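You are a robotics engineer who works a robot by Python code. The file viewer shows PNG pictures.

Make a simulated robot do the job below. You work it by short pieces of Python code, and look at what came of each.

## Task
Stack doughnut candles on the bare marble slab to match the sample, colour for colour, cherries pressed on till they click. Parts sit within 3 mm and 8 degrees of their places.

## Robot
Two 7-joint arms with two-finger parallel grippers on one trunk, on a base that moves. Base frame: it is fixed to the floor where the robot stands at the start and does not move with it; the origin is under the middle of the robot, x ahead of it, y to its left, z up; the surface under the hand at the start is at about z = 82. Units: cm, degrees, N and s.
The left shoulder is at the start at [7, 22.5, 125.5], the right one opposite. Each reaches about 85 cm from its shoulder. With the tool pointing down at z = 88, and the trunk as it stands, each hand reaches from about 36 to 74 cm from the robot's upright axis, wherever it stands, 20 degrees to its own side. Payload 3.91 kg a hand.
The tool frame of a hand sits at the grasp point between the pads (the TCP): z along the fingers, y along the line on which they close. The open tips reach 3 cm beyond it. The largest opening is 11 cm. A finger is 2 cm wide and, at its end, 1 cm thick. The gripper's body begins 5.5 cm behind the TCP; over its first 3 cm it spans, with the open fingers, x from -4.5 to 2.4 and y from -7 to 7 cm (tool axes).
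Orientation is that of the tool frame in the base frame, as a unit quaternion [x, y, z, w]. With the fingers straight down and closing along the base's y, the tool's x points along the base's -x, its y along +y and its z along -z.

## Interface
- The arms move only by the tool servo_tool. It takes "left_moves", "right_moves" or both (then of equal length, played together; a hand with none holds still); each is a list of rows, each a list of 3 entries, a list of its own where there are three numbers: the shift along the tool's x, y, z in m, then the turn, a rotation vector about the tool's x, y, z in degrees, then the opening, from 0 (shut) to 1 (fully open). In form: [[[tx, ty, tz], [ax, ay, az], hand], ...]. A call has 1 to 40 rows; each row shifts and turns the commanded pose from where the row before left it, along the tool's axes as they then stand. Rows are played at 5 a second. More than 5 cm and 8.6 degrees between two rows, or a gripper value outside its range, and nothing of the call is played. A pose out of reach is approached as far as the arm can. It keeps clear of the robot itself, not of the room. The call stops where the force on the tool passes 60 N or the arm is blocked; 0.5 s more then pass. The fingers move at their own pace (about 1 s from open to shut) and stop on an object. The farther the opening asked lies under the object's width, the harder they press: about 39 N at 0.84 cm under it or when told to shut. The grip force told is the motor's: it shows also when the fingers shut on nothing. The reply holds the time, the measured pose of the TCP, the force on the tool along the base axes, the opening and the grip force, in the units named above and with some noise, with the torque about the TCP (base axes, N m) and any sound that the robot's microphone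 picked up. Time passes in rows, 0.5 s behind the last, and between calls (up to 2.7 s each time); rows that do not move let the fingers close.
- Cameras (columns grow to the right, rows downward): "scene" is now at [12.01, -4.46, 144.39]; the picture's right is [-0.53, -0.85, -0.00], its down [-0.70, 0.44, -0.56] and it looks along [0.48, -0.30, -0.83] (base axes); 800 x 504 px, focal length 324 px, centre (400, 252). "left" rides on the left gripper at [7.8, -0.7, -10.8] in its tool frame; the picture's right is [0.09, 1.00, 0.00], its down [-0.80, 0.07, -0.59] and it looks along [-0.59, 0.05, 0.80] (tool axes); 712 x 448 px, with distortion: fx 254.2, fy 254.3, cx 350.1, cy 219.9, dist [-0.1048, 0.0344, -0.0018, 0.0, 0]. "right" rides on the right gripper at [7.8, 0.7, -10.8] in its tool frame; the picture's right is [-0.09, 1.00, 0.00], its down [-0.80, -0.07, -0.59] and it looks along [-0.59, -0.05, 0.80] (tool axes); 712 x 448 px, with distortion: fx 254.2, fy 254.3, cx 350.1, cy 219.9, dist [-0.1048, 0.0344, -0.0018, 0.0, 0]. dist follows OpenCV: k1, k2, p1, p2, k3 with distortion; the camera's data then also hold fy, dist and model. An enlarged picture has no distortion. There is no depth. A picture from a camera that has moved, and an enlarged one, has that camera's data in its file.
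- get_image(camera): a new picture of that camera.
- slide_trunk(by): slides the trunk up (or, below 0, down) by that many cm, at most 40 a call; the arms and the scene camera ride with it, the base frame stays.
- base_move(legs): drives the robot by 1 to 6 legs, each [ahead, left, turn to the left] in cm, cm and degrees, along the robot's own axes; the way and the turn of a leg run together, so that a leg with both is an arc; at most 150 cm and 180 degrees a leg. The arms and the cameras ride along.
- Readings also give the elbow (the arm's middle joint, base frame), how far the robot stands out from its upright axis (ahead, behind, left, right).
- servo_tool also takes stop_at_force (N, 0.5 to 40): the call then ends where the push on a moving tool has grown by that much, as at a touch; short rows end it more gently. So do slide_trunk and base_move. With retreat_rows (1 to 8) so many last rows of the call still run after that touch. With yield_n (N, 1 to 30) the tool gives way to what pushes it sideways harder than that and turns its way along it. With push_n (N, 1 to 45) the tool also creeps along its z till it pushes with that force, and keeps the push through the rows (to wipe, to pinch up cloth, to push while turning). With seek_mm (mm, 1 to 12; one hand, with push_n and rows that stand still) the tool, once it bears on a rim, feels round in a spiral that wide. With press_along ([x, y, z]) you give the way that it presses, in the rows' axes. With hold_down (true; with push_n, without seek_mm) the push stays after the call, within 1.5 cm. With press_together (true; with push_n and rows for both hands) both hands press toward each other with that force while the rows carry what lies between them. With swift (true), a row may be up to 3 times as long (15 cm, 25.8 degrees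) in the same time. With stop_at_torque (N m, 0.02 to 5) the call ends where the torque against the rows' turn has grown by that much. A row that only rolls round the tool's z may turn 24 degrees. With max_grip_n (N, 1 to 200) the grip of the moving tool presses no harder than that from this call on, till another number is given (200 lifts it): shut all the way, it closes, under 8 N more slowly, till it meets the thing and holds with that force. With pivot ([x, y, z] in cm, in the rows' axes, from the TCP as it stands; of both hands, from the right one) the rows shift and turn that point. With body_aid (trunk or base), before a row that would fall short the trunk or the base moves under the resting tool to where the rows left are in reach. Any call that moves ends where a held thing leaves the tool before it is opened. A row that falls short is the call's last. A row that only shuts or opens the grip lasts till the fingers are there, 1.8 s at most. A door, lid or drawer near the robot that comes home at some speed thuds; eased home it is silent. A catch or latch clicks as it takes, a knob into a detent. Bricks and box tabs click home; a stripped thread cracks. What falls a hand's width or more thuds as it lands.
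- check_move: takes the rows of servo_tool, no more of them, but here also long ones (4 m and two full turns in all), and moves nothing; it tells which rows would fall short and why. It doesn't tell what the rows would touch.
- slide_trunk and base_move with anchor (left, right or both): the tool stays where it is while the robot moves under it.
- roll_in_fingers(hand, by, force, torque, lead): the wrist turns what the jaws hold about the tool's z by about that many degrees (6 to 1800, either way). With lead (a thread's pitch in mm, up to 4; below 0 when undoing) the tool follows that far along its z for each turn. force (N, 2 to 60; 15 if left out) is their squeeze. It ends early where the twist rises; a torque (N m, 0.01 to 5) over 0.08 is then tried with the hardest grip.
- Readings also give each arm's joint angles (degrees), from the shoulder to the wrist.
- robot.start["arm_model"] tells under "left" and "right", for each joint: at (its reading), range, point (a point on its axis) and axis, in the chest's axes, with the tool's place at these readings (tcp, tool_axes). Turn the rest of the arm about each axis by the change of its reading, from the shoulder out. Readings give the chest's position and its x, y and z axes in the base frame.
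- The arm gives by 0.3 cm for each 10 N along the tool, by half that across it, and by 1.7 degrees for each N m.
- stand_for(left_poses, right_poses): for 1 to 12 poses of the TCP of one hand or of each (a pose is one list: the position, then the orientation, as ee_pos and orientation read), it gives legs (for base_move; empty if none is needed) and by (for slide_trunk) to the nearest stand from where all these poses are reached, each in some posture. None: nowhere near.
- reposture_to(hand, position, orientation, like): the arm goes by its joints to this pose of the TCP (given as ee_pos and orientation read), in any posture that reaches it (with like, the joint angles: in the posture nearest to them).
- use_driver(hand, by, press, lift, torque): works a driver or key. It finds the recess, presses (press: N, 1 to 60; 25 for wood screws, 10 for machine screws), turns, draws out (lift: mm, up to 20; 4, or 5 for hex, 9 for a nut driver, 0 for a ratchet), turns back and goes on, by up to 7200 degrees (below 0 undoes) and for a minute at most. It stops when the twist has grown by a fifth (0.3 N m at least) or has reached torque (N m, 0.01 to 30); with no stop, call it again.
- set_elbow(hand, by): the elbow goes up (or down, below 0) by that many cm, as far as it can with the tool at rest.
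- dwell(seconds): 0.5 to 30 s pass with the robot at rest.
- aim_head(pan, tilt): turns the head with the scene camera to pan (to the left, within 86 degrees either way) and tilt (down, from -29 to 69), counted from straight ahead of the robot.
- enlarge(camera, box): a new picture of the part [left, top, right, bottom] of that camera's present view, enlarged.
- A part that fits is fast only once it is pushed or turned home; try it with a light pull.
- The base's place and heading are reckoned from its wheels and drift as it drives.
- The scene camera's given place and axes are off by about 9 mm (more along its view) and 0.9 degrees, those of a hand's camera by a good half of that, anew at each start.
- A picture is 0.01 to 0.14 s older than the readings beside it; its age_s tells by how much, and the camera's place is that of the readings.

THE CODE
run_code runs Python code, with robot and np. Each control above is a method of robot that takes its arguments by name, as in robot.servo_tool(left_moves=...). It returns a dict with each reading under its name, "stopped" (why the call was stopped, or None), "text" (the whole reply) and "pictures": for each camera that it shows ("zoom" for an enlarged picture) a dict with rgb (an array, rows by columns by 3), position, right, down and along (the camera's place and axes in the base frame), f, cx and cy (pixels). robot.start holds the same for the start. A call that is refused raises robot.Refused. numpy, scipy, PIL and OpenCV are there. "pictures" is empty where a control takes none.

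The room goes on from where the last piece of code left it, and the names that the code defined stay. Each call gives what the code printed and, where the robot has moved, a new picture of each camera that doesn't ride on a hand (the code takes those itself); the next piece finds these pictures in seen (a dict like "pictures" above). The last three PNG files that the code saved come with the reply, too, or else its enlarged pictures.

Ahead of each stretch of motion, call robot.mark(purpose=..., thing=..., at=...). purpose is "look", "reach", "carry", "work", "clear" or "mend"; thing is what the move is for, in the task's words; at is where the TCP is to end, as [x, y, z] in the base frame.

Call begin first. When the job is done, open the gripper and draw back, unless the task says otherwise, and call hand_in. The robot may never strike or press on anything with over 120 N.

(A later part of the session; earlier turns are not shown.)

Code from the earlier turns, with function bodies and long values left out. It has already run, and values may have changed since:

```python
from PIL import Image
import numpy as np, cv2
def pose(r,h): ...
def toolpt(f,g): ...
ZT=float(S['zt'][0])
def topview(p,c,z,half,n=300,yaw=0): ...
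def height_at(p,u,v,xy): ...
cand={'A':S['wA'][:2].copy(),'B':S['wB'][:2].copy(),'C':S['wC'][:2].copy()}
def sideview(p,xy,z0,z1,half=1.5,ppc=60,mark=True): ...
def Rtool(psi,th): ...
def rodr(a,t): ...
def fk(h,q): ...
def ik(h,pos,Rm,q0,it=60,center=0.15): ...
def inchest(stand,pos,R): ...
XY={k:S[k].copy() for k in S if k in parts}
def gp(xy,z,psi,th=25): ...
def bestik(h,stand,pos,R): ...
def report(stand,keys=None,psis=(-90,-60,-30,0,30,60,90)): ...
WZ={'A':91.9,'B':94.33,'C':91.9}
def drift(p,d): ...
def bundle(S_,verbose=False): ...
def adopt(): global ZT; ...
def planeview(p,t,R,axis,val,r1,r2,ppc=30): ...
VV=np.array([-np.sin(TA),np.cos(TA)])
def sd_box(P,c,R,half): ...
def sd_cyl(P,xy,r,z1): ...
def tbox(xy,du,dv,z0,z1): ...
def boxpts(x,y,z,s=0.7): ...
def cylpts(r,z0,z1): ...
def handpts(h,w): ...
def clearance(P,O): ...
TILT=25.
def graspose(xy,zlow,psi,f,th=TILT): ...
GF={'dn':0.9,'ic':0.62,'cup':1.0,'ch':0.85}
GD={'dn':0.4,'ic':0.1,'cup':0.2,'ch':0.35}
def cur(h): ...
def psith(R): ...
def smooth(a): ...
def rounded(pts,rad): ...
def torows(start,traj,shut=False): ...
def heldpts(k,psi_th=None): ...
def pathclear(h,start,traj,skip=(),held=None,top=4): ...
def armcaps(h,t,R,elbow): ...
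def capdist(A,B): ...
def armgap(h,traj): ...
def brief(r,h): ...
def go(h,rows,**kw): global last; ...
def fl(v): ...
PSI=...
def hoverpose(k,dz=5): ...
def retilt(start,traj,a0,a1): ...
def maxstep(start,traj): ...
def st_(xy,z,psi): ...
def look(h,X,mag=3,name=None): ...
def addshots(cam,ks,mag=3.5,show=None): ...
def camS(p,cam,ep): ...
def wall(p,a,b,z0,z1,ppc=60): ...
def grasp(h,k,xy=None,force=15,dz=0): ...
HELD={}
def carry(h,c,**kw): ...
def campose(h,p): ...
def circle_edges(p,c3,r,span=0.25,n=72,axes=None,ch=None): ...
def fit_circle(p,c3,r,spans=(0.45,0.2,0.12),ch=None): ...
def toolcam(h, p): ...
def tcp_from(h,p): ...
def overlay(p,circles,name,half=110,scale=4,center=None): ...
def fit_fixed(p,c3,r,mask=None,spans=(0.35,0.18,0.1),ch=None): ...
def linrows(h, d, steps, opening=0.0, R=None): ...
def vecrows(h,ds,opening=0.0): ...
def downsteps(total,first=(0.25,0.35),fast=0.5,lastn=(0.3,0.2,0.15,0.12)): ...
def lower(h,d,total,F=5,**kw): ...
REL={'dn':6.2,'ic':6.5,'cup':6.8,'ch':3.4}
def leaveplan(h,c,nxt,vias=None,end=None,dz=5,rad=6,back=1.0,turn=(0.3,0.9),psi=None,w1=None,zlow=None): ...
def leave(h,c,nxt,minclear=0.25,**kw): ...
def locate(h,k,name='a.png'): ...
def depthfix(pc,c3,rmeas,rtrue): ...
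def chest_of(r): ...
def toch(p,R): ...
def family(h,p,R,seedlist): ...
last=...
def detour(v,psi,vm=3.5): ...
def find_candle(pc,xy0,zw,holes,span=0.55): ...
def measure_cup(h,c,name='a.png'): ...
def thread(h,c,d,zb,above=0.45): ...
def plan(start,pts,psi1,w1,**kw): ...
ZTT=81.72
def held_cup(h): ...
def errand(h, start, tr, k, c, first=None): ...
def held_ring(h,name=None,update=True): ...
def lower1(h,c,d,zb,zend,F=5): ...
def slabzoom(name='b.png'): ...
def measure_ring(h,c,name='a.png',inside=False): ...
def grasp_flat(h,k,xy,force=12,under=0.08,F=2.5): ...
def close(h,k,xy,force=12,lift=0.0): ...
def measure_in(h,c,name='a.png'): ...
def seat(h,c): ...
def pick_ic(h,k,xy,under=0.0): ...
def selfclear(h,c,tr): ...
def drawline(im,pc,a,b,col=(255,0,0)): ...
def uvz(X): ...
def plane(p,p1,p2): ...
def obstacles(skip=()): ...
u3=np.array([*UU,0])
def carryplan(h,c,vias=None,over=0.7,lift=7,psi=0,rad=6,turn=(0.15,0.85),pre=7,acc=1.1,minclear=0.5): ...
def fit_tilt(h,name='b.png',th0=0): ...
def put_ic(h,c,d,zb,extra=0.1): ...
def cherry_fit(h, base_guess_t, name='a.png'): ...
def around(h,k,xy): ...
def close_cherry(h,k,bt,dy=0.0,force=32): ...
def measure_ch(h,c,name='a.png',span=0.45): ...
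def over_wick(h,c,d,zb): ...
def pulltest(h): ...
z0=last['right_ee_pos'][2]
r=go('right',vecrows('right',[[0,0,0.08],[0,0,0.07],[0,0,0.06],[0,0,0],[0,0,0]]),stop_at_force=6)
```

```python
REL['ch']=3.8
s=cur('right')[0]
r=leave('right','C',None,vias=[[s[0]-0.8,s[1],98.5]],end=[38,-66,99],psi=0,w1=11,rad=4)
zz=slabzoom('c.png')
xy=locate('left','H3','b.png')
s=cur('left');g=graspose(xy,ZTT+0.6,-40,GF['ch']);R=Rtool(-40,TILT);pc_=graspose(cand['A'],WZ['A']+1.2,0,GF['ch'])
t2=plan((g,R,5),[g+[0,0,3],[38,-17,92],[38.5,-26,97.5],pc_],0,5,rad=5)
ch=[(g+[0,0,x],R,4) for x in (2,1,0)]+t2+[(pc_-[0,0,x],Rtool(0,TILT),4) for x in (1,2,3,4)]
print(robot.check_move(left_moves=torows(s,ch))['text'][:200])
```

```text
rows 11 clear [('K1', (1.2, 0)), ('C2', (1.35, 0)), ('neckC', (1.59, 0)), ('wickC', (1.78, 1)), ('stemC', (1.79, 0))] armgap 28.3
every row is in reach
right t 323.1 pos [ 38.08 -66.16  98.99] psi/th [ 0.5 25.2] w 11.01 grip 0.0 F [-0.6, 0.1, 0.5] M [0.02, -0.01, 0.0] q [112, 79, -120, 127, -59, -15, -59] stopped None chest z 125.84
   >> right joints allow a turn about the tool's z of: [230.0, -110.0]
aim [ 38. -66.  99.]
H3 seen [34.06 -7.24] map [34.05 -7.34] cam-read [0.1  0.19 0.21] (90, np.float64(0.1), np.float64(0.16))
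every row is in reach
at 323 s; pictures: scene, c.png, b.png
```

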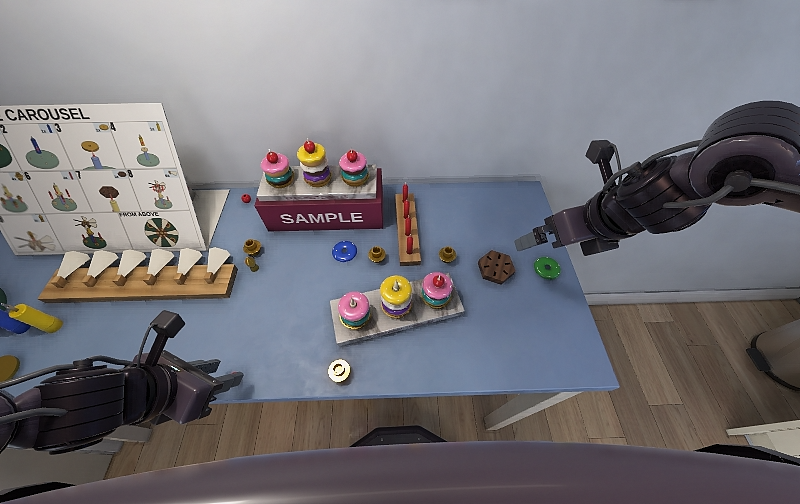

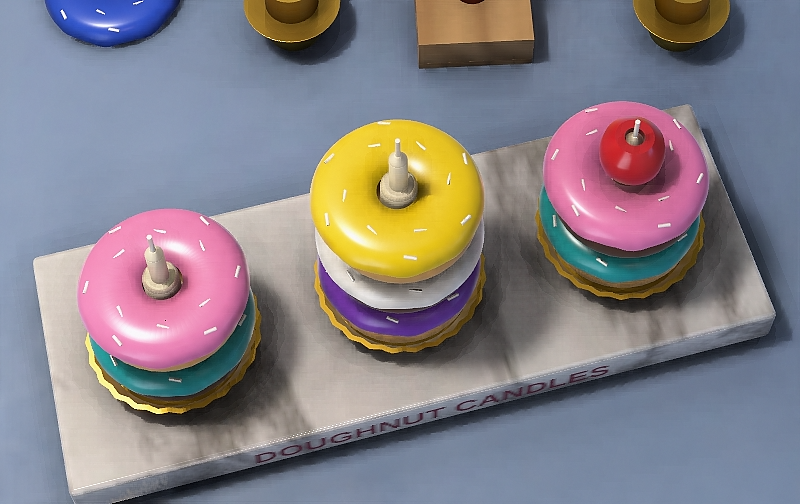

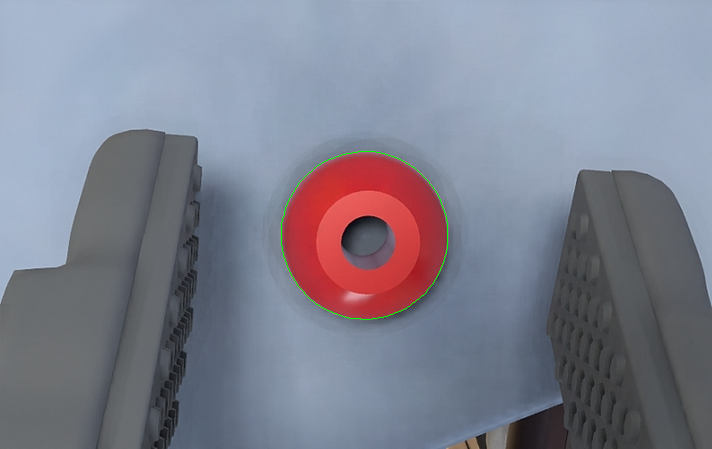

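```python
print(last['left_elbow'])
bt=around('left','H3',xy)
pc,t_,R_,oc,tc=cherry_fit('left',bt);print(last['left_elbow'])
```

```text
[-0.83, 14.15, 110.38]
clear [('rack', (14.11, 4)), ('slab', (15.29, 3)), ('blades', (15.56, 3)), ('board', (27.66, 4))]
left t 324.4 pos [33.3  -6.84 85.38] psi/th [-40.   25.1] w 3.85 grip 0.0 F [-0.2, -0.4, 0.3] M [-0.01, -0.01, 0.02] q [-53, 34, 26, 135, -58, -35, -132] stopped None chest z 125.84
   >> left joints allow a turn about the tool's z of: [50.0, -310.0]
aim [33.27 -6.86 85.44]
cherry: equator [34.063 -7.362 82.785] 1.081 0.0079 top [34.083 -7.36  83.785] 90 90 lean deg [1.2 0.2] tool [-0.327 -0.055  2.751]
[-2.18, 12.74, 109.95]
at 324 s; pictures: scene, a.png
```

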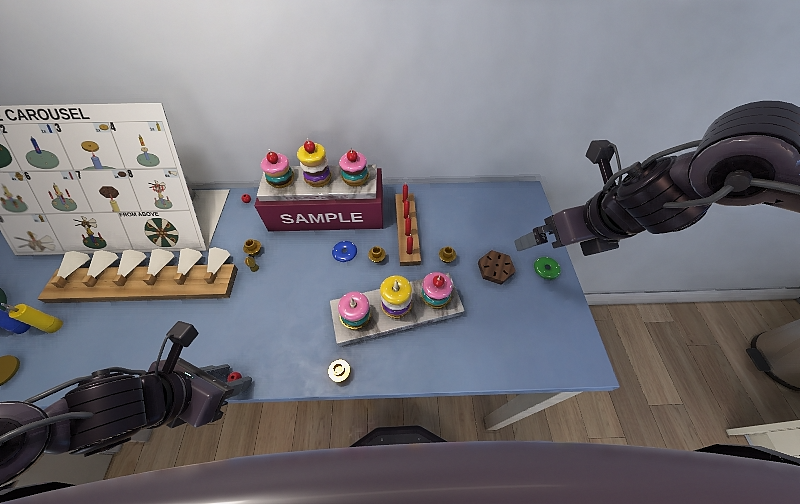

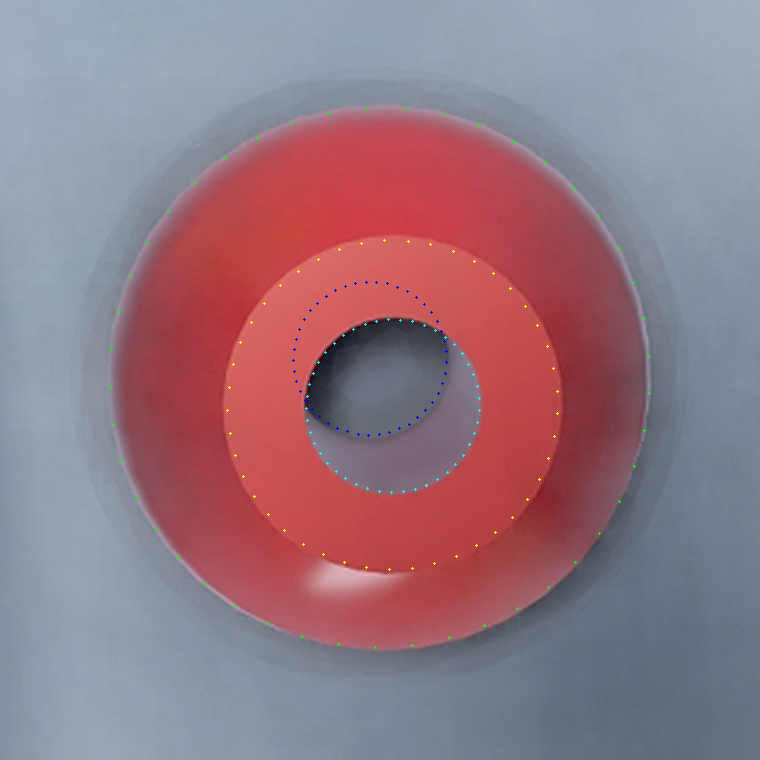

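```python
import inspect
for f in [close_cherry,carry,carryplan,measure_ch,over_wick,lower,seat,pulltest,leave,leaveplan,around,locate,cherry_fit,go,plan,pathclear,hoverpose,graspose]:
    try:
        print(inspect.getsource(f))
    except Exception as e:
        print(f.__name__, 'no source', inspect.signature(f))
print(cur('left'), bt)
```

```text
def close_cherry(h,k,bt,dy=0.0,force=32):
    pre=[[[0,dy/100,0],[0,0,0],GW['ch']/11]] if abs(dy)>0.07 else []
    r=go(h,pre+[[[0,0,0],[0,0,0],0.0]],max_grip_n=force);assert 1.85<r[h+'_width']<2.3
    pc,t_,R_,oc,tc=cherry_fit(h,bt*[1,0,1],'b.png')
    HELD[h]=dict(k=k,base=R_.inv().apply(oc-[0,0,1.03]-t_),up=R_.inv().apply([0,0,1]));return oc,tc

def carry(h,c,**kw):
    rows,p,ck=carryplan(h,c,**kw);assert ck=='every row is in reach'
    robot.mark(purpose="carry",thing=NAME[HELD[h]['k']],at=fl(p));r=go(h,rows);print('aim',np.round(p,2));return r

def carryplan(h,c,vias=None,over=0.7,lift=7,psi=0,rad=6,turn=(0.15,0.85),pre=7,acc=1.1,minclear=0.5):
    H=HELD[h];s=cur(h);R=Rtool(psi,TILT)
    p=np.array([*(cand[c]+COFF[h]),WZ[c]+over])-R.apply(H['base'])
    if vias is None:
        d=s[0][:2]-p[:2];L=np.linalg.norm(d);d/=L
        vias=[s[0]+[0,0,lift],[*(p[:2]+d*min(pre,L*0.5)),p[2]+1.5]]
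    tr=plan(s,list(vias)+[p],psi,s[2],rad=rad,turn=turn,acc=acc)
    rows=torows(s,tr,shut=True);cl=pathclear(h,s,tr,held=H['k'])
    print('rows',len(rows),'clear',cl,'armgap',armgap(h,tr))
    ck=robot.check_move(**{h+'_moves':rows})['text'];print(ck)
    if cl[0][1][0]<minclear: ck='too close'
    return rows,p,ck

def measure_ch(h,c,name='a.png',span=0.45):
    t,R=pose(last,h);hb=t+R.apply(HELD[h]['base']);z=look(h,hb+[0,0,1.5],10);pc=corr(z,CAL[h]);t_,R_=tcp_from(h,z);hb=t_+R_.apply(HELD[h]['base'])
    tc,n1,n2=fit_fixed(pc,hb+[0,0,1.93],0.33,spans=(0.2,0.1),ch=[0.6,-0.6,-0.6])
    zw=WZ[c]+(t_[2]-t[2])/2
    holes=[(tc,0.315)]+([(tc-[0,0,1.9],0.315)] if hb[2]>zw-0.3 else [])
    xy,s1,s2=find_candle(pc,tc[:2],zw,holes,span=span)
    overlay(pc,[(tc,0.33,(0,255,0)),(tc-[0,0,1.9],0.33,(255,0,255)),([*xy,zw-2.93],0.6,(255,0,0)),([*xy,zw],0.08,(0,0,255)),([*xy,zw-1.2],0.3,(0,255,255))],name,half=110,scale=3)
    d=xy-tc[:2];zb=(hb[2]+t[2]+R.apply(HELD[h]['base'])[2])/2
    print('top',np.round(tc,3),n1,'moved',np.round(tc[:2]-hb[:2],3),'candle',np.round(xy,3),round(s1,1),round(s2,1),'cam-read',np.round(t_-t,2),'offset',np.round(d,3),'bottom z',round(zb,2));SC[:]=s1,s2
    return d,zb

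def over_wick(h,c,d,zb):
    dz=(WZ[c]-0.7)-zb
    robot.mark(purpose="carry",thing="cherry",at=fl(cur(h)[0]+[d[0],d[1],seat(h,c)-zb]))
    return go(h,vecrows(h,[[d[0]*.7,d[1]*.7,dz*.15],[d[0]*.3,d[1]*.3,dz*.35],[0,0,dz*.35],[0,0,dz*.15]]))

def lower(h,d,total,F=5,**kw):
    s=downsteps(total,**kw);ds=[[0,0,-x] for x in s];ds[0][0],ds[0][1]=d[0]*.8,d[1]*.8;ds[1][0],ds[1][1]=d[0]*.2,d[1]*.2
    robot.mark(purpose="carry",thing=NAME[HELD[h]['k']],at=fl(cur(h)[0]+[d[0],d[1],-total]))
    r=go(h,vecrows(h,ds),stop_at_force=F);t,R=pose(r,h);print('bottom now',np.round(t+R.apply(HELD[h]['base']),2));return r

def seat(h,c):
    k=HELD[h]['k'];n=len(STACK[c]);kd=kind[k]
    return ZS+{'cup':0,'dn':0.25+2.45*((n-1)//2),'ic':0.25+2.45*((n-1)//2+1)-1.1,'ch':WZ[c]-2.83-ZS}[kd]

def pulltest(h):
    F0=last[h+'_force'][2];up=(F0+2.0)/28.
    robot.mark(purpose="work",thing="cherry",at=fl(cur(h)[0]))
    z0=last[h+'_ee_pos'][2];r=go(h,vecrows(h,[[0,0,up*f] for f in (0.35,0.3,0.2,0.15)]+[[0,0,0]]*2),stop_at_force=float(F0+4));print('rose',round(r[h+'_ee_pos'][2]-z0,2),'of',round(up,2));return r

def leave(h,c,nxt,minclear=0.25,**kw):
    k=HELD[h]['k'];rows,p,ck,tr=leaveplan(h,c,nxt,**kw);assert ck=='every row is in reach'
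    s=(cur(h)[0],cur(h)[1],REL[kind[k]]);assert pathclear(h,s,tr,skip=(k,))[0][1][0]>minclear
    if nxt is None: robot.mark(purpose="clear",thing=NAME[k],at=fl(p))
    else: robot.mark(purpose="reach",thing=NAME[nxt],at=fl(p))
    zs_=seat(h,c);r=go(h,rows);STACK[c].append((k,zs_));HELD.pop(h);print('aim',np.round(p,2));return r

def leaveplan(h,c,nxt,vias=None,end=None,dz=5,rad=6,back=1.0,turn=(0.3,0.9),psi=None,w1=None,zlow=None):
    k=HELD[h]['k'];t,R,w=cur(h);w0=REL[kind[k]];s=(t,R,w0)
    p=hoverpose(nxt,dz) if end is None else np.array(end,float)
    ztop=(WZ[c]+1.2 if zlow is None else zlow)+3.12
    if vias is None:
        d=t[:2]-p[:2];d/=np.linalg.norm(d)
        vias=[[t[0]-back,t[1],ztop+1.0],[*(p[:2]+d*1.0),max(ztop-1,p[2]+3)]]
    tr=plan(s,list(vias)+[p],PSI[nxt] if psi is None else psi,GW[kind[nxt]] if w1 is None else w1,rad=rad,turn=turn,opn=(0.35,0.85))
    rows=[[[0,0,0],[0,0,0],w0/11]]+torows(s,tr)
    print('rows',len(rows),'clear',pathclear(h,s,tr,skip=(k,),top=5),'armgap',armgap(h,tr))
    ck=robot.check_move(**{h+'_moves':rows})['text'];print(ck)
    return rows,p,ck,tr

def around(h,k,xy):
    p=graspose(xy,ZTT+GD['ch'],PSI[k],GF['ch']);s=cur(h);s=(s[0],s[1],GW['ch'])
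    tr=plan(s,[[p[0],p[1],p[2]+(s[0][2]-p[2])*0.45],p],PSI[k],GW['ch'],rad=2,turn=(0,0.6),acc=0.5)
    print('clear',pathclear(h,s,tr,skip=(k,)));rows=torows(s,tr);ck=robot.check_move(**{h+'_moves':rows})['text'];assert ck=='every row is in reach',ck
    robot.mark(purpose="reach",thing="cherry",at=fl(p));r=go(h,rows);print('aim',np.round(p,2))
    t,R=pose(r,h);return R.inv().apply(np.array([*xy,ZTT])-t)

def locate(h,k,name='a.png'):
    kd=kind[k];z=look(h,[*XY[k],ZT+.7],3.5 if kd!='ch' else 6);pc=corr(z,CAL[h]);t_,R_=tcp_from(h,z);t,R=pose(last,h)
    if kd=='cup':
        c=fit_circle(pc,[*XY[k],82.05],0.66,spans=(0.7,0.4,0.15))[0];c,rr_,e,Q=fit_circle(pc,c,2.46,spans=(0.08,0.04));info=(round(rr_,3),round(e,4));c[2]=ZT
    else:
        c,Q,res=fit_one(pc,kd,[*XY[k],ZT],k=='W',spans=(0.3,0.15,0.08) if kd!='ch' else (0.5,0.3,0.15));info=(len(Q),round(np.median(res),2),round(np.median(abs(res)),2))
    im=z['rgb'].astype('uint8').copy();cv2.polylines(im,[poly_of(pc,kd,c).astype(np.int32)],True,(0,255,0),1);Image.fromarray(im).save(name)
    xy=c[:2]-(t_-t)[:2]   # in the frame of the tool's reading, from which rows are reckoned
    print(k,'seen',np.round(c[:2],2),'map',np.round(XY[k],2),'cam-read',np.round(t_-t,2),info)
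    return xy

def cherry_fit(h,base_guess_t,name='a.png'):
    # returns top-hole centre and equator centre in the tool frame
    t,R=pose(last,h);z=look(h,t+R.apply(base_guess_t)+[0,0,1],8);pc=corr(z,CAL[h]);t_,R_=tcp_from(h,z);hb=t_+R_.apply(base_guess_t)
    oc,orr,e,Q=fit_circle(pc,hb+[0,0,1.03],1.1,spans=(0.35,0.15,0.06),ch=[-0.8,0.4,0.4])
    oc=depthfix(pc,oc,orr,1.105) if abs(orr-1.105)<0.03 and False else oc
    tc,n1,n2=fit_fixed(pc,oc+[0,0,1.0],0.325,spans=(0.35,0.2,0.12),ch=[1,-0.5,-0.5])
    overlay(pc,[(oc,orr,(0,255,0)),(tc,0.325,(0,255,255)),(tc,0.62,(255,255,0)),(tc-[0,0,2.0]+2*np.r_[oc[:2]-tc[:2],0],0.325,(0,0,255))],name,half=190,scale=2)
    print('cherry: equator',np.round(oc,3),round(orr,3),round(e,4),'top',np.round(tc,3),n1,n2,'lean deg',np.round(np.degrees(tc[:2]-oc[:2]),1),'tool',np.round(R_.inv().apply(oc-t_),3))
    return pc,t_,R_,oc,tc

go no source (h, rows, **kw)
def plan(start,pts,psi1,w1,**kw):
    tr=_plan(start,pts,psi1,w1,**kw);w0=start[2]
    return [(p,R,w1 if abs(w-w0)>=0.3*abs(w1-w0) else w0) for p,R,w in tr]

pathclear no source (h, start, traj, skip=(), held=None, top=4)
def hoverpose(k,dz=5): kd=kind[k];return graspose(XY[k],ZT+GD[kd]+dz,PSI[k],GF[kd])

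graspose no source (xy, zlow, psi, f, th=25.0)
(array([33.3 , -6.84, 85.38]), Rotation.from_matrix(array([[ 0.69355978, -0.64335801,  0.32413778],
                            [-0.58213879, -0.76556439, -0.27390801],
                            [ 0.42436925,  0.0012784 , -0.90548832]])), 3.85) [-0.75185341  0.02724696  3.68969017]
at 324 s; pictures: none, as the robot has not moved
```

```python
robot.mark(purpose="reach",thing="cherry",at=fl(cur('left')[0]))
oc,tc=close_cherry('left','H3',bt)
s=cur('left')[0]
print(HELD['left'])
rows,p,ck=carryplan('left','A',vias=[s+[0,0,3],[38,-17,92],[38.5,-26,97.5]],rad=5,over=0.6);print(p)
```

```text
left t 325.7 pos [33.37 -6.93 85.49] psi/th [-39.9  25. ] w 1.93 grip 29.7 F [-0.4, 0.7, 0.2] M [0.0, 0.0, -0.04] q [-53, 34, 26, 135, -58, -35, -131] stopped None chest z 125.84
   >> left joints allow a turn about the tool's z of: [50.0, -310.0]
cherry: equator [34.059 -7.504 82.839] 1.081 0.0077 top [34.085 -7.502 83.839] 90 90 lean deg [1.5 0.1] tool [-0.316  0.009  2.757]
{'k': 'H3', 'base': array([-0.75218867,  0.00738065,  3.68954237]), 'up': array([ 0.42361485,  0.00110249, -0.90584173])}
rows 13 clear [('wickA', (0.6, 12)), ('neckA', (1.44, 12)), ('stemA', (3.34, 12)), ('K2', (3.56, 12))] armgap 23.1
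every row is in reach
[ 38.69212609 -30.15045201  96.04893439]
at 326 s; pictures: scene, b.png
```

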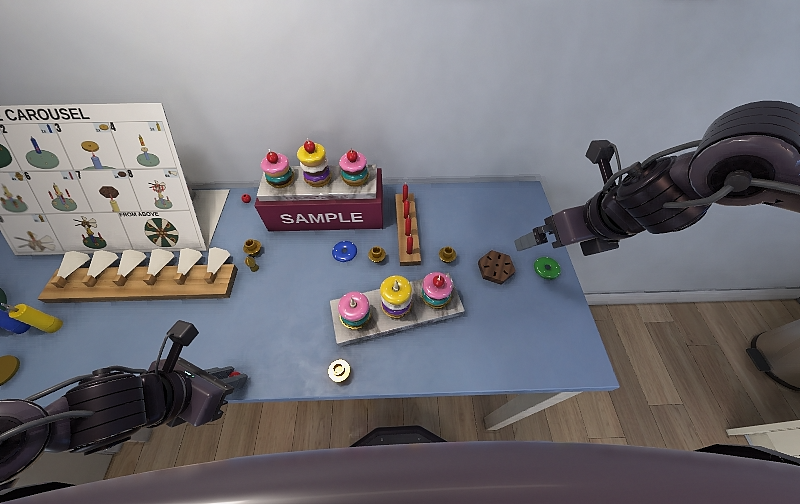

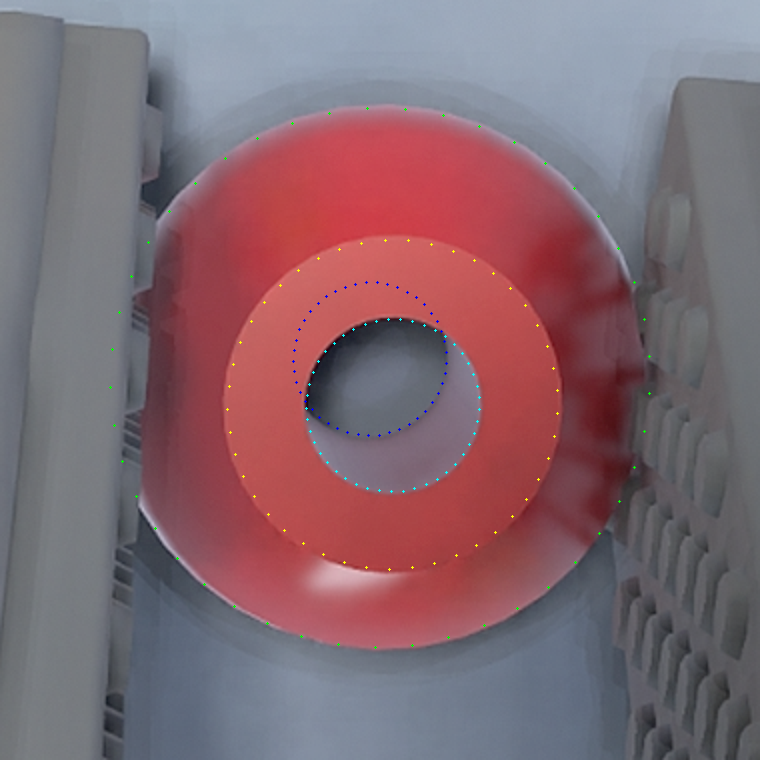

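```python
r=carry('left','A',vias=[s+[0,0,3],[38,-17,92],[38.5,-26,97.5]],rad=5,over=0.6)
d,zb=measure_ch('left','A')
```

```text
rows 13 clear [('wickA', (0.6, 12)), ('neckA', (1.44, 12)), ('stemA', (3.34, 12)), ('K2', (3.56, 12))] armgap 23.1
every row is in reach
left t 330.6 pos [ 38.61 -29.98  96.11] psi/th [ 0.  25.1] w 1.93 grip 29.6 F [-0.2, 0.2, -0.1] M [0.02, 0.01, 0.0] q [109, 14, -117, 128, -76, -20, 35] stopped None chest z 125.77
   >> left joints allow a turn about the tool's z of: [220.0, -140.0]
aim [ 38.69 -30.15  96.05]
top [ 39.597 -30.001  94.398] 90 moved [0.006 0.012] candle [ 39.561 -30.178] 11.1 4.9 cam-read [ 0.1  -0.02  0.02] offset [-0.037 -0.177] bottom z 92.46
at 331 s; pictures: scene, a.png
```

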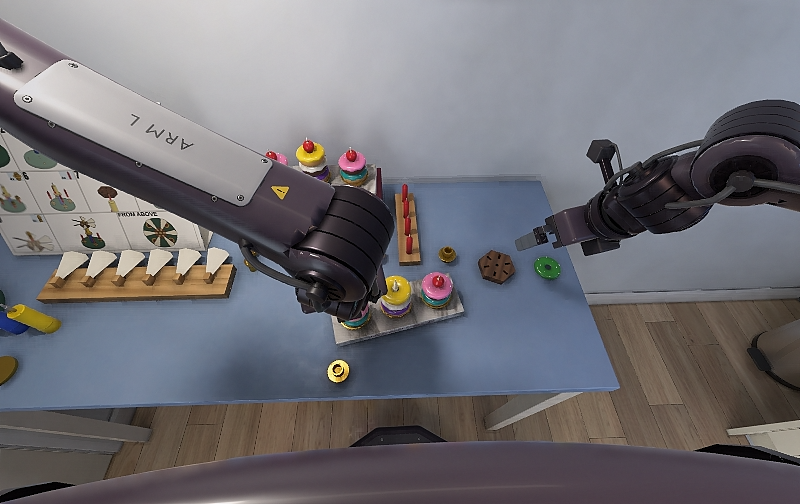

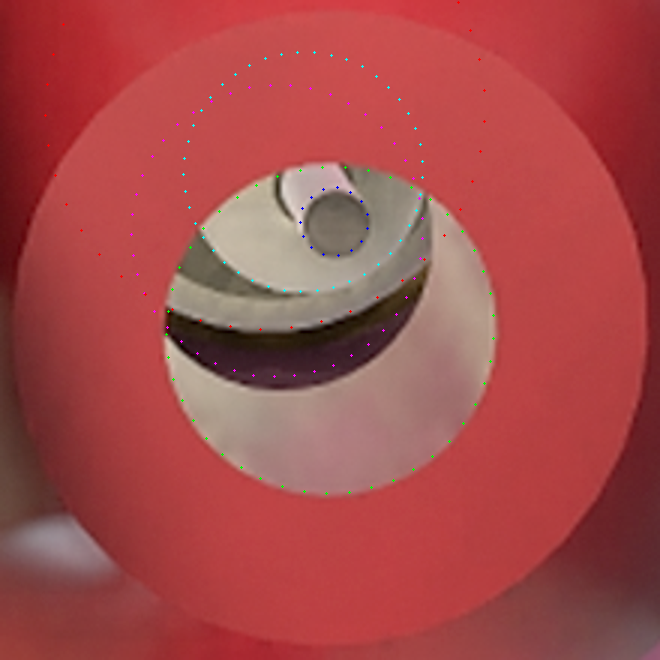

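```python
r=over_wick('left','A',d*0.85,zb)
d,zb=measure_ch('left','A',span=0.25)
```

```text
left t 331.7 pos [ 38.44 -30.19  94.66] psi/th [ 0.  25.1] w 1.93 grip 29.4 F [0.0, -0.3, 0.1] M [-0.01, 0.01, -0.01] q [110, 11, -121, 127, -72, -21, 36] stopped None chest z 125.75
   >> left joints allow a turn about the tool's z of: [220.0, -140.0]
top [ 39.498 -30.139  92.917] 90 moved [0.006 0.009] candle [ 39.577 -30.154] 9.0 4.8 cam-read [ 0.17  0.05 -0.01] offset [ 0.079 -0.014] bottom z 90.99
at 332 s; pictures: scene, a.png
```

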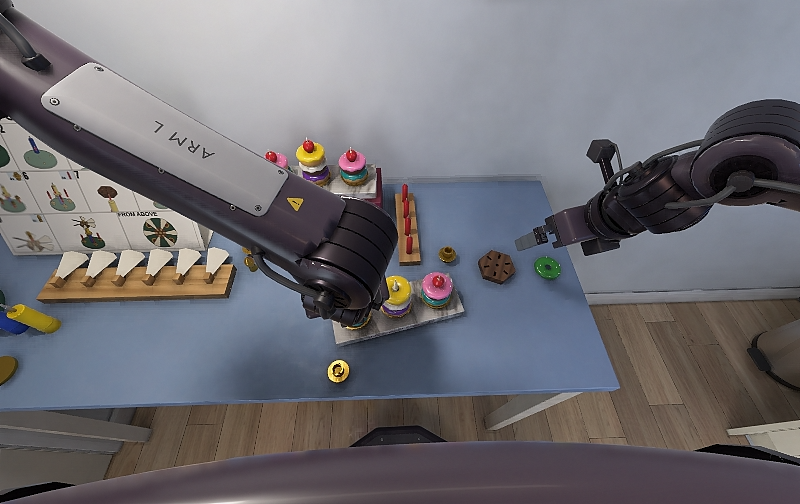

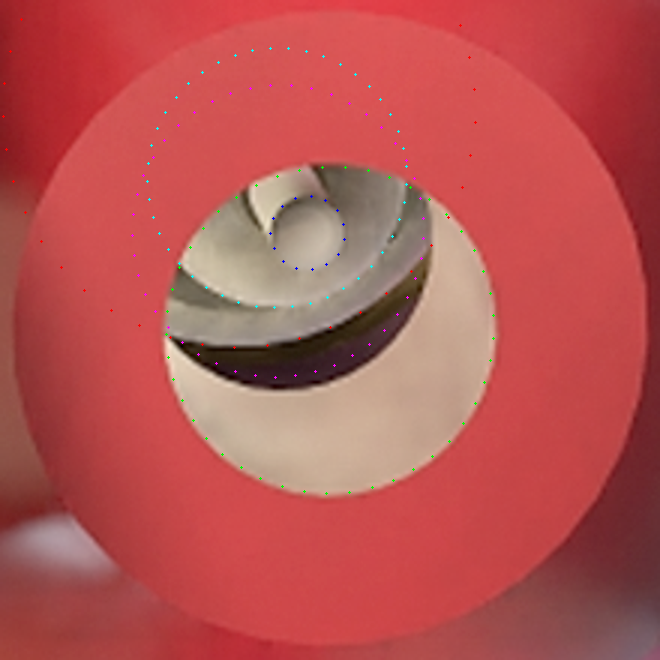

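```python
print(seat('left','A'))
r=lower('left',d*0.8,zb-seat('left','A'),F=6,first=(0.15,0.2,0.25),lastn=(0.25,0.2,0.15,0.12))
t,R=pose(last,'left');hb=t+R.apply(HELD['left']['base']);z=look('left',hb+[0,0,1.5],5);Image.fromarray(z['rgb'].astype('uint8')).save('a.png')
```

```text
88.95718474775742
left t 333.9 pos [ 38.65 -30.11  92.72] psi/th [-0.1 25.2] w 1.93 grip 29.5 F [0.1, 0.1, 1.1] M [0.01, -0.01, 0.01] q [107, 10, -123, 125, -70, -24, 35] stopped None chest z 125.75
   >> left joints allow a turn about the tool's z of: [220.0, -140.0]
   >> heard: snap
bottom now [ 39.54 -30.12  89.06]
at 334 s; pictures: scene, a.png
```

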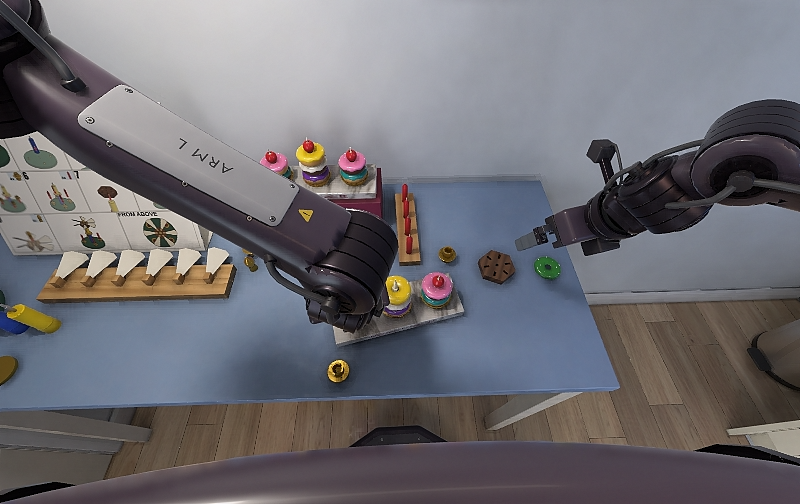

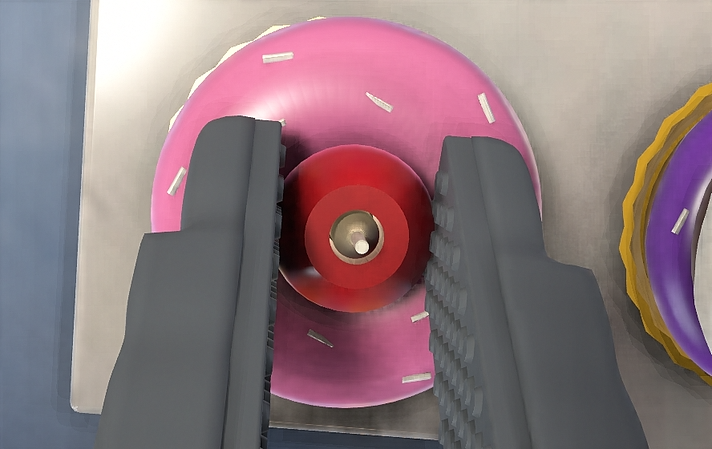

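```python
robot.mark(purpose="work",thing="cherry",at=fl(cur('left')[0]-[0,0,0.3]))
r=go('left',vecrows('left',[[0,0,-0.1]]*4),stop_at_force=9)
def pulltest(h,target=3.5):
    F0=last[h+'_force'][2];up=(F0+target)/28.+0.05
    robot.mark(purpose="work",thing="cherry",at=fl(cur(h)[0]))
    z0=last[h+'_ee_pos'][2];r=go(h,vecrows(h,[[0,0,up*f] for f in (0.35,0.3,0.2,0.15)]+[[0,0,0]]*2),stop_at_force=float(max(F0,0)+5));print('rose',round(r[h+'_ee_pos'][2]-z0,2),'of',round(up,2));return r
r=pulltest('left')
t,R=pose(last,'left');hb=t+R.apply(HELD['left']['base']);print(hb);z=look('left',hb+[0,0,1.5],5);Image.fromarray(z['rgb'].astype('uint8')).save('a.png')
```

```text
left t 335.4 pos [ 38.65 -30.11  92.72] psi/th [-0.1 25.2] w 1.93 grip 29.6 F [0.4, 1.7, 1.7] M [0.04, 0.02, 0.05] q [107, 10, -123, 125, -70, -24, 36] stopped stopped in row 4 (left hand): the force on the tool changed by as much as was asked; the commanded pose now lies on the row's line, as far along as the tool got chest z 125.75
   >> left joints allow a turn about the tool's z of: [220.0, -140.0]
   >> stopped in row 4 (left hand): the force on the tool changed by as much as was asked; the commanded pose now lies on the row's line, as far along as the tool got
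left t 336.7 pos [ 38.66 -30.12  92.72] psi/th [ 0.  25.1] w 1.93 grip 29.7 F [-0.5, 2.8, -4.6] M [0.04, 0.01, 0.03] q [107, 10, -123, 125, -70, -24, 36] stopped None chest z 125.75
   >> left joints allow a turn about the tool's z of: [220.0, -140.0]
rose 0.0 of 0.24
[ 39.5420311  -30.11984968  89.05931888]
at 337 s; pictures: scene, a.png
```

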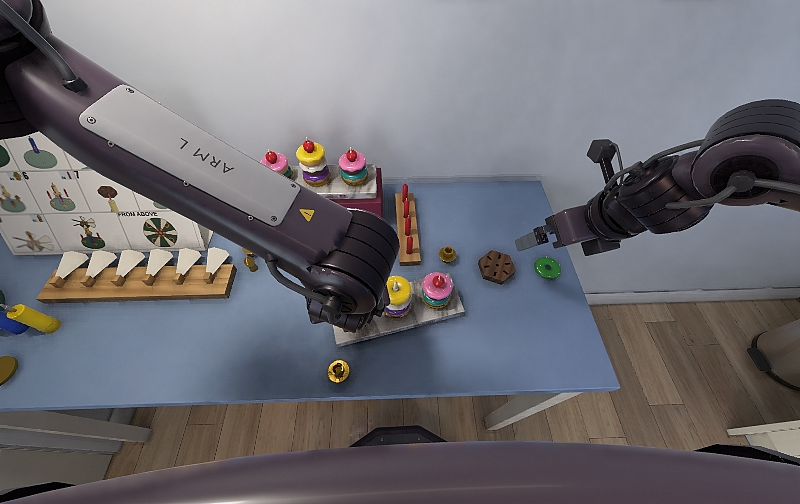

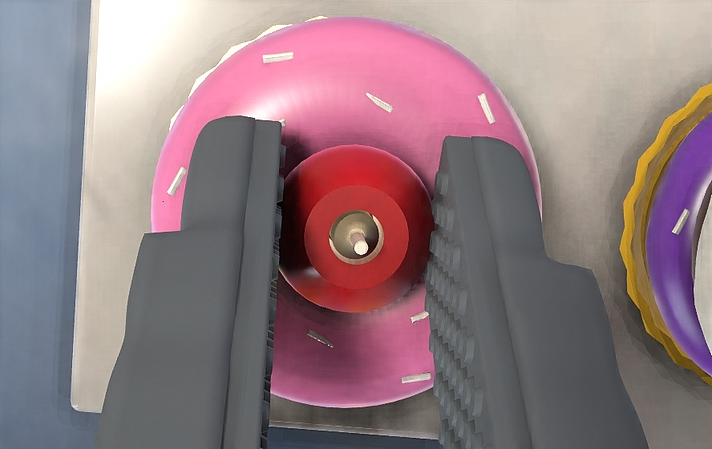

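```python
O=obstacles(('H2',))
for k,v in O.items():
    if k in('board','plate','wall','box','sbox') or v[0]=='b': print(k,v[0],np.round(v[1],1), np.round(v[-1],1) if v[0]=='b' else v[2:])
P=handpts('left',3.8);print(P.shape,P.min(0),P.max(0))
s=cur('left')
for th in (25,30,35):
  for psi in (-20,-15,-13,-10,-7,-5,-2,0,3,6):
    p=graspose(XY['H2'],ZTT+GD['ch'],psi,GF['ch'],th);R=Rtool(psi,th)
    cl=clearance(p+R.apply(P),O)
    print(th,psi,np.round(p,1),sorted([(round(float(v),2),k) for k,v in (cl.items() if isinstance(cl,dict) else cl)])[:5] if isinstance(cl,dict) else cl[:5])
zz=look('scene',[*XY['H2'],ZT+1],4) if False else None
z=robot.enlarge(camera='scene',box=[170,140,300,240])
```

```text
sbox b [ 68.7 -28.5  86.4] [ 5.5 13.5  4.5]
sslab b [ 68.7 -28.5  87.3] [ 4.5 12.5  5.4]
board b [76.6 17.8 95.3] [ 0.4 21.  15.6]
plate b [78.3 17.4 82.2] [ 9.8 21.   0.2]
strut b [81.9 18.9 88. ] [ 6.5 19.   6. ]
rack b [58.1  9.6 83. ] [ 3.5 16.5  1. ]
blades b [60.   9.1 85. ] [ 4.  16.5  3. ]
rrack b [ 58.9 -46.3  83. ] [10.5  2.4  1. ]
wall b [ 81.3 -25.1 100. ] [  2. 100. 100.]
slab b [ 39.6 -38.1  82.8] [ 4.5 12.5  0.9]
(2840, 3) [ -5.5  -5.5 -24. ] [10.69940296  5.5         3.        ]
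25 -20 [77.2 -9.1 85.4] [(-0.37, 'board'), (0.87, 'wall'), (1.96, 'sbox'), (2.24, 'plate'), (2.87, 'sslab')]
25 -15 [77.1 -9.2 85.4] [(0.18, 'board'), (1.07, 'wall'), (1.78, 'sbox'), (2.27, 'plate'), (2.75, 'sslab')]
25 -13 [77.1 -9.2 85.4] [(0.25, 'board'), (1.14, 'wall'), (1.69, 'sbox'), (2.29, 'plate'), (2.69, 'sslab')]
25 -10 [77.1 -9.2 85.4] [(0.12, 'board'), (1.09, 'wall'), (1.39, 'sbox'), (2.3, 'plate'), (2.33, 'sslab')]
25 -7 [77.1 -9.3 85.4] [(0.49, 'board'), (1.04, 'wall'), (1.1, 'sbox'), (1.99, 'sslab'), (2.29, 'plate')]
25 -5 [77.1 -9.3 85.4] [(0.72, 'board'), (0.91, 'sbox'), (1.01, 'wall'), (1.78, 'sslab'), (2.27, 'plate')]
25 -2 [77.1 -9.4 85.4] [(0.65, 'sbox'), (0.98, 'wall'), (1.04, 'board'), (1.47, 'sslab'), (2.24, 'plate')]
25 0 [77.1 -9.4 85.4] [(0.49, 'sbox'), (0.97, 'wall'), (1.23, 'board'), (1.27, 'sslab'), (2.22, 'plate')]
25 3 [77.1 -9.4 85.4] [(0.26, 'sbox'), (0.96, 'wall'), (0.99, 'sslab'), (1.49, 'board'), (2.19, 'plate')]
25 6 [77.1 -9.5 85.4] [(0.05, 'sbox'), (0.73, 'sslab'), (0.96, 'wall'), (1.7, 'board'), (2.07, 'ss0')]
30 -20 [77.2 -9.1 85.4] [(-0.31, 'board'), (2.0, 'sbox'), (2.23, 'wall'), (2.27, 'plate'), (2.94, 'sslab')]
30 -15 [77.1 -9.2 85.4] [(0.1, 'board'), (1.79, 'sbox'), (2.28, 'plate'), (2.44, 'wall'), (2.76, 'sslab')]
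30 -13 [77.1 -9.2 85.4] [(-0.05, 'board'), (1.69, 'sbox'), (2.29, 'plate'), (2.52, 'wall'), (2.68, 'sslab')]
30 -10 [77.1 -9.2 85.4] [(0.13, 'board'), (1.34, 'sbox'), (2.28, 'sslab'), (2.29, 'plate'), (2.46, 'wall')]
30 -7 [77.1 -9.3 85.4] [(0.52, 'board'), (1.0, 'sbox'), (1.9, 'sslab'), (2.28, 'plate'), (2.4, 'wall')]
30 -5 [77.1 -9.3 85.4] [(0.75, 'board'), (0.79, 'sbox'), (1.65, 'sslab'), (2.27, 'plate'), (2.37, 'wall')]
30 -2 [77.1 -9.4 85.4] [(0.49, 'sbox'), (1.05, 'board'), (1.29, 'sslab'), (2.25, 'plate'), (2.33, 'wall')]
30 0 [77.1 -9.4 85.4] [(0.3, 'sbox'), (1.07, 'sslab'), (1.24, 'board'), (2.23, 'plate'), (2.31, 'wall')]
30 3 [77.1 -9.4 85.4] [(0.07, 'sbox'), (0.75, 'sslab'), (1.48, 'board'), (2.2, 'plate'), (2.28, 'wall')]
30 6 [77.1 -9.5 85.4] [(-0.17, 'sbox'), (0.45, 'sslab'), (1.68, 'board'), (1.96, 'ss0'), (2.18, 'plate')]
35 -20 [77.2 -9.1 85.3] [(-0.39, 'board'), (2.03, 'sbox'), (2.3, 'plate'), (2.84, 'wall'), (2.89, 'strut')]
35 -15 [77.1 -9.2 85.3] [(-0.09, 'board'), (1.79, 'sbox'), (2.29, 'plate'), (2.78, 'sslab'), (3.08, 'wall')]
35 -13 [77.1 -9.2 85.3] [(-0.26, 'board'), (1.68, 'sbox'), (2.29, 'plate'), (2.68, 'sslab'), (3.16, 'wall')]
35 -10 [77.1 -9.2 85.3] [(0.15, 'board'), (1.29, 'sbox'), (2.22, 'sslab'), (2.28, 'plate'), (3.01, 'wall')]
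35 -7 [77.1 -9.3 85.3] [(0.52, 'board'), (0.92, 'sbox'), (1.78, 'sslab'), (2.27, 'plate'), (2.87, 'wall')]
35 -5 [77.1 -9.3 85.3] [(0.68, 'sbox'), (0.75, 'board'), (1.49, 'sslab'), (2.26, 'plate'), (2.77, 'wall')]
35 -2 [77.1 -9.4 85.3] [(0.34, 'sbox'), (1.06, 'board'), (1.08, 'sslab'), (2.24, 'plate'), (2.64, 'wall')]
35 0 [77.1 -9.4 85.3] [(0.12, 'sbox'), (0.81, 'sslab'), (1.23, 'board'), (2.23, 'plate'), (2.55, 'wall')]
35 3 [77.1 -9.4 85.3] [(-0.13, 'sbox'), (0.43, 'sslab'), (1.45, 'board'), (2.21, 'plate'), (2.38, 'ss0')]
35 6 [77.1 -9.5 85.3] [(-0.4, 'sbox'), (0.07, 'sslab'), (1.71, 'board'), (1.94, 'ss0'), (2.19, 'plate')]
at 337 s; pictures: 708_zoom.png
```

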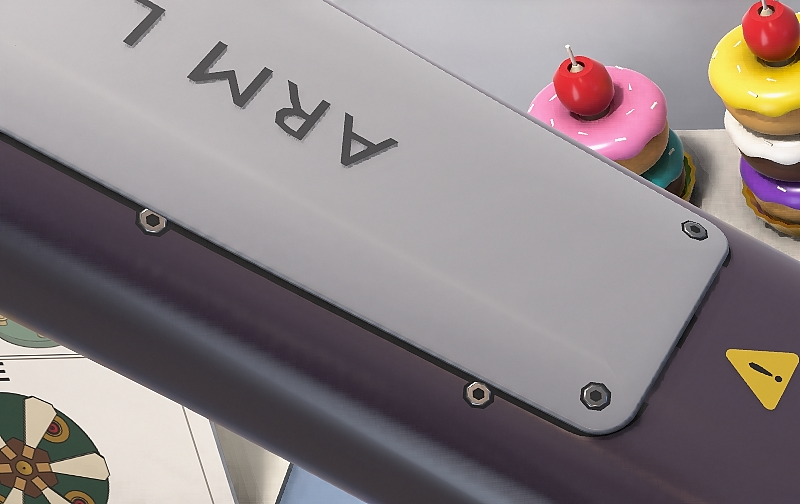

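```python
PSI['H2']=-4
pg=graspose(XY['H2'],ZTT+GD['ch'],PSI['H2'],GF['ch']);print(pg)
Rg=Rtool(PSI['H2'],TILT);zt=Rg.apply([0,0,1]);print(zt)
s=cur('left')
def longrow(s,p,R,w):
    dv=s[1].inv().apply(p-s[0])/100;rv=np.degrees((s[1].inv()*R).as_rotvec());return [list(map(float,dv)),list(map(float,rv)),w/11]
p1=s[0]+[0,0,7];p2=pg-zt*14
rows=[longrow(s,p1,s[1],3.8),longrow((p1,s[1]),p2,Rg,3.8),longrow((p2,Rg),pg,Rg,3.8)]
print(robot.check_move(left_moves=rows)['text'])
for extra in (1,2,3,4,6):
    rows2=rows+[longrow((pg,Rg),pg+np.array([extra*0.9,-extra*0.4,0]),Rg,3.8)]
    print(extra,robot.check_move(left_moves=rows2)['text'][:300])
O=obstacles(('H2',))
for b in (0,2,4,6,8,10,12,14,16,20):
    for nm,dirv in (('axis',-zt),('ax-u',-(u3*np.sin(np.radians(25))-[0,0,np.cos(np.radians(25))]))):
        p=pg+dirv*b;print(b,nm,np.round(p,1),clearance(p+Rg.apply(P),O)[:3])
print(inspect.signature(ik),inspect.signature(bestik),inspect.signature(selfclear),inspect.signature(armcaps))
```

```text
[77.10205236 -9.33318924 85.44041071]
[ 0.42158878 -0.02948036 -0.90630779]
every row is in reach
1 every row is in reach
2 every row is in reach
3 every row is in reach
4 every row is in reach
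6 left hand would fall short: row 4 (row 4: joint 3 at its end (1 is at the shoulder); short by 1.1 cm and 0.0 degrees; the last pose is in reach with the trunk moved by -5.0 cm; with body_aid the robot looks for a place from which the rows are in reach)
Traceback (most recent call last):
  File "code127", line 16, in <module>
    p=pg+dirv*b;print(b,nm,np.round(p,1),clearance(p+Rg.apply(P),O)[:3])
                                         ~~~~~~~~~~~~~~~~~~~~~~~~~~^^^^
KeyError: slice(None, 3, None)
at 337 s; pictures: scene
```

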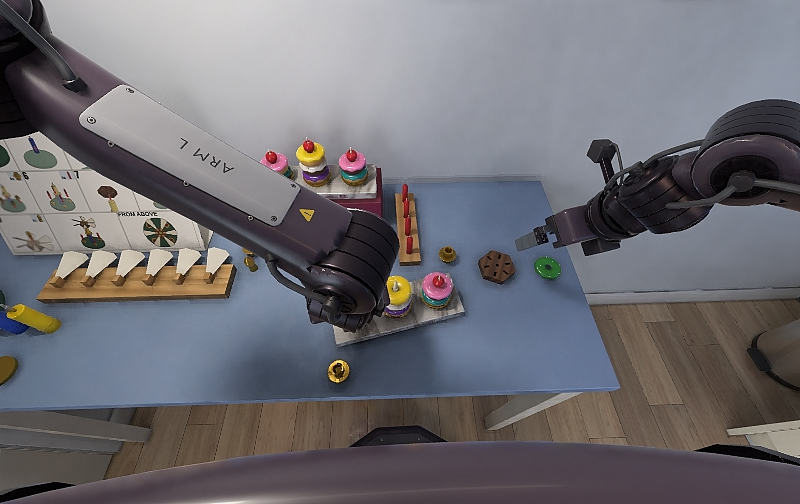

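```python
def clr(p,R,w=3.8,n=3):
    cl=clearance(p+R.apply(handpts('left',w)),O);return sorted([(round(float(v),2),k) for k,v in cl.items()])[:n]
au=-(u3*np.sin(np.radians(25))-np.array([0,0,np.cos(np.radians(25))]))
for b in (0,2,4,6,8,10,12,14,16,20):
    for nm,dirv in (('axis',-zt),('ax-u',au)):
        p=pg+dirv*b;print(b,nm,np.round(p,1),clr(p,Rg))
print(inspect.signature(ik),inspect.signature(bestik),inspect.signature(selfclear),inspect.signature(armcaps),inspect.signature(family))
print([ (j['range']) for j in robot.start['arm_model']['left']['joints']] if 'joints' in robot.start['arm_model']['left'] else robot.start['arm_model']['left'])
```

```text
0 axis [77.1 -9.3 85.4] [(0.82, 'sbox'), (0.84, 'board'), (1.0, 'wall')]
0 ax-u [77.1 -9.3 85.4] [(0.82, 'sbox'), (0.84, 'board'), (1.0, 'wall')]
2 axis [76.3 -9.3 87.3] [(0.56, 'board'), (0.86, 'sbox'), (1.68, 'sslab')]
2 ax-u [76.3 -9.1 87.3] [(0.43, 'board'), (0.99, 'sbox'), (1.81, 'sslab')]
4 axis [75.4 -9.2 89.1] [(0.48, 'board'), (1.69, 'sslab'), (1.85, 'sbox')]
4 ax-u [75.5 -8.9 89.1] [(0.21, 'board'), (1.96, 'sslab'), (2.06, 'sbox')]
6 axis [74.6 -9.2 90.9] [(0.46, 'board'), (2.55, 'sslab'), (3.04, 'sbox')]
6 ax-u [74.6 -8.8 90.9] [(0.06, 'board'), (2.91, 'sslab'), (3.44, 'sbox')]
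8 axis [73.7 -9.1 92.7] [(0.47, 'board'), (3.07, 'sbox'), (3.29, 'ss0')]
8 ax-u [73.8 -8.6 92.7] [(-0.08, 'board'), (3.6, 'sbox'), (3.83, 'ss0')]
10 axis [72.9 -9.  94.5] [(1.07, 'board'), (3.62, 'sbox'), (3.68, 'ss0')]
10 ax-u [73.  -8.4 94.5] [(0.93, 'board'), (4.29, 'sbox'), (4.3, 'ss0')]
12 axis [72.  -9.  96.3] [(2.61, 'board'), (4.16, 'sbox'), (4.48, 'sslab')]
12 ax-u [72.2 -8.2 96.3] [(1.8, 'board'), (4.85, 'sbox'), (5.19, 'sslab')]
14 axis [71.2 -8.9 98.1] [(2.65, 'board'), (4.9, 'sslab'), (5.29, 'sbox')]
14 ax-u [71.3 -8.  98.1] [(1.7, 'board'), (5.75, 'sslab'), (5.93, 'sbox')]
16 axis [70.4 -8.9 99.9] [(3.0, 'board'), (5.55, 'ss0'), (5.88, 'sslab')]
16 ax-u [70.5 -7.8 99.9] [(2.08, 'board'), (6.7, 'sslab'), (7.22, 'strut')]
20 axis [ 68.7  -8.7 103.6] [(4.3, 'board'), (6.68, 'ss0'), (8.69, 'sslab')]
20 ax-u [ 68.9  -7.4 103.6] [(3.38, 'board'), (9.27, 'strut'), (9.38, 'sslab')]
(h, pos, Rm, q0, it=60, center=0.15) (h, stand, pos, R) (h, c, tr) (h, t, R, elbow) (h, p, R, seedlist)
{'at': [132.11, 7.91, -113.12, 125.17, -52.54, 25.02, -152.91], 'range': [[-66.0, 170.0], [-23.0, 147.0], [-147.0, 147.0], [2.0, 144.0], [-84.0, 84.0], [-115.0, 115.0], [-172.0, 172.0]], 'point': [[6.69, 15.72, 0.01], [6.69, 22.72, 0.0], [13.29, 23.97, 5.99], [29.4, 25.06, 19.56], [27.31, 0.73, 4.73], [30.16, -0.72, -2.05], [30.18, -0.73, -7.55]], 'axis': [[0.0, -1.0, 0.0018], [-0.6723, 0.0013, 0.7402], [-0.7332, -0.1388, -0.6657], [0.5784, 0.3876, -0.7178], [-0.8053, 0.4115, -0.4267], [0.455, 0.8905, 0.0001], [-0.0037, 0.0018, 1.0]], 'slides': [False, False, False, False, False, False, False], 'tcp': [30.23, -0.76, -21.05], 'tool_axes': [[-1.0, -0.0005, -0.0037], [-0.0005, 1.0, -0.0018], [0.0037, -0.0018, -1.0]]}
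at 337 s; pictures: none, as the robot has not moved
```

```python
v3=np.array([*VV,0]);MID={}
for b in (0,1,2,3,4,5,6,7,8,9,10,11,12,14):
    best=max((clr(pg-zt*b+v3*o,Rg)[0][0],o) for o in np.arange(-2.5,0.6,0.1));MID[b]=best[1];print(b,round(best[1],1),clr(pg-zt*b+v3*best[1],Rg))
pre=pg-zt*10+v3*MID[10]
t=cur('left')[0]
rows,p,ck,tr=leaveplan('left','A','H2',vias=[[t[0]-0.8,t[1],98.8],[56,-12,99.5],pre+[-6,0.6,2.2]],end=pre,rad=5,turn=(0.2,0.7))
print(np.round([x[0] for x in tr],1))
```

```text
0 0.0 [(0.82, 'sbox'), (0.84, 'board'), (1.0, 'wall')]
1 -0.1 [(0.72, 'sbox'), (0.8, 'board'), (1.42, 'wall')]
2 -0.2 [(0.69, 'sbox'), (0.76, 'board'), (1.48, 'sslab')]
3 -0.5 [(0.97, 'board'), (0.98, 'sbox'), (1.18, 'sslab')]
4 -0.6 [(1.06, 'board'), (1.11, 'sslab'), (1.48, 'sbox')]
5 -0.9 [(1.36, 'board'), (1.42, 'sslab'), (2.14, 'sbox')]
6 -1.2 [(1.64, 'sslab'), (1.66, 'board'), (1.84, 'sbox')]
7 -1.3 [(1.74, 'sbox'), (1.76, 'board'), (2.01, 'ss0')]
8 -1.3 [(1.77, 'board'), (1.83, 'sbox'), (2.01, 'ss0')]
9 -1.5 [(1.98, 'ss0'), (2.03, 'board'), (2.12, 'sbox')]
10 -1.4 [(2.19, 'board'), (2.24, 'sbox'), (2.54, 'ss0')]
11 -1.3 [(2.6, 'board'), (2.63, 'sbox'), (2.97, 'sslab')]
12 -1.2 [(3.17, 'board'), (3.23, 'sbox'), (3.29, 'sslab')]
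14 -1.2 [(3.85, 'board'), (3.89, 'sslab'), (4.16, 'ss0')]
rows 16 clear [('K2', (1.35, 0)), ('P4', (1.5, 0)), ('neckA', (1.59, 0)), ('wickA', (1.76, 1)), ('stemA', (1.8, 0))] armgap 23.2
every row is in reach
[[ 38.6 -30.1  93.3]
 [ 38.4 -30.1  94.9]
 [ 38.8 -29.3  97.5]
 [ 41.2 -26.8  98.9]
 [ 44.1 -23.9  99. ]
 [ 47.1 -20.9  99.2]
 [ 50.1 -17.9  99.3]
 [ 53.  -15.   99.4]
 [ 56.4 -12.6  99.1]
 [ 60.3 -11.1  98.4]
 [ 64.3 -10.4  97.3]
 [ 67.9 -10.1  96.1]
 [ 70.5 -10.2  95.3]
 [ 72.1 -10.4  94.7]
 [ 72.6 -10.4  94.5]]
at 337 s; pictures: scene
```

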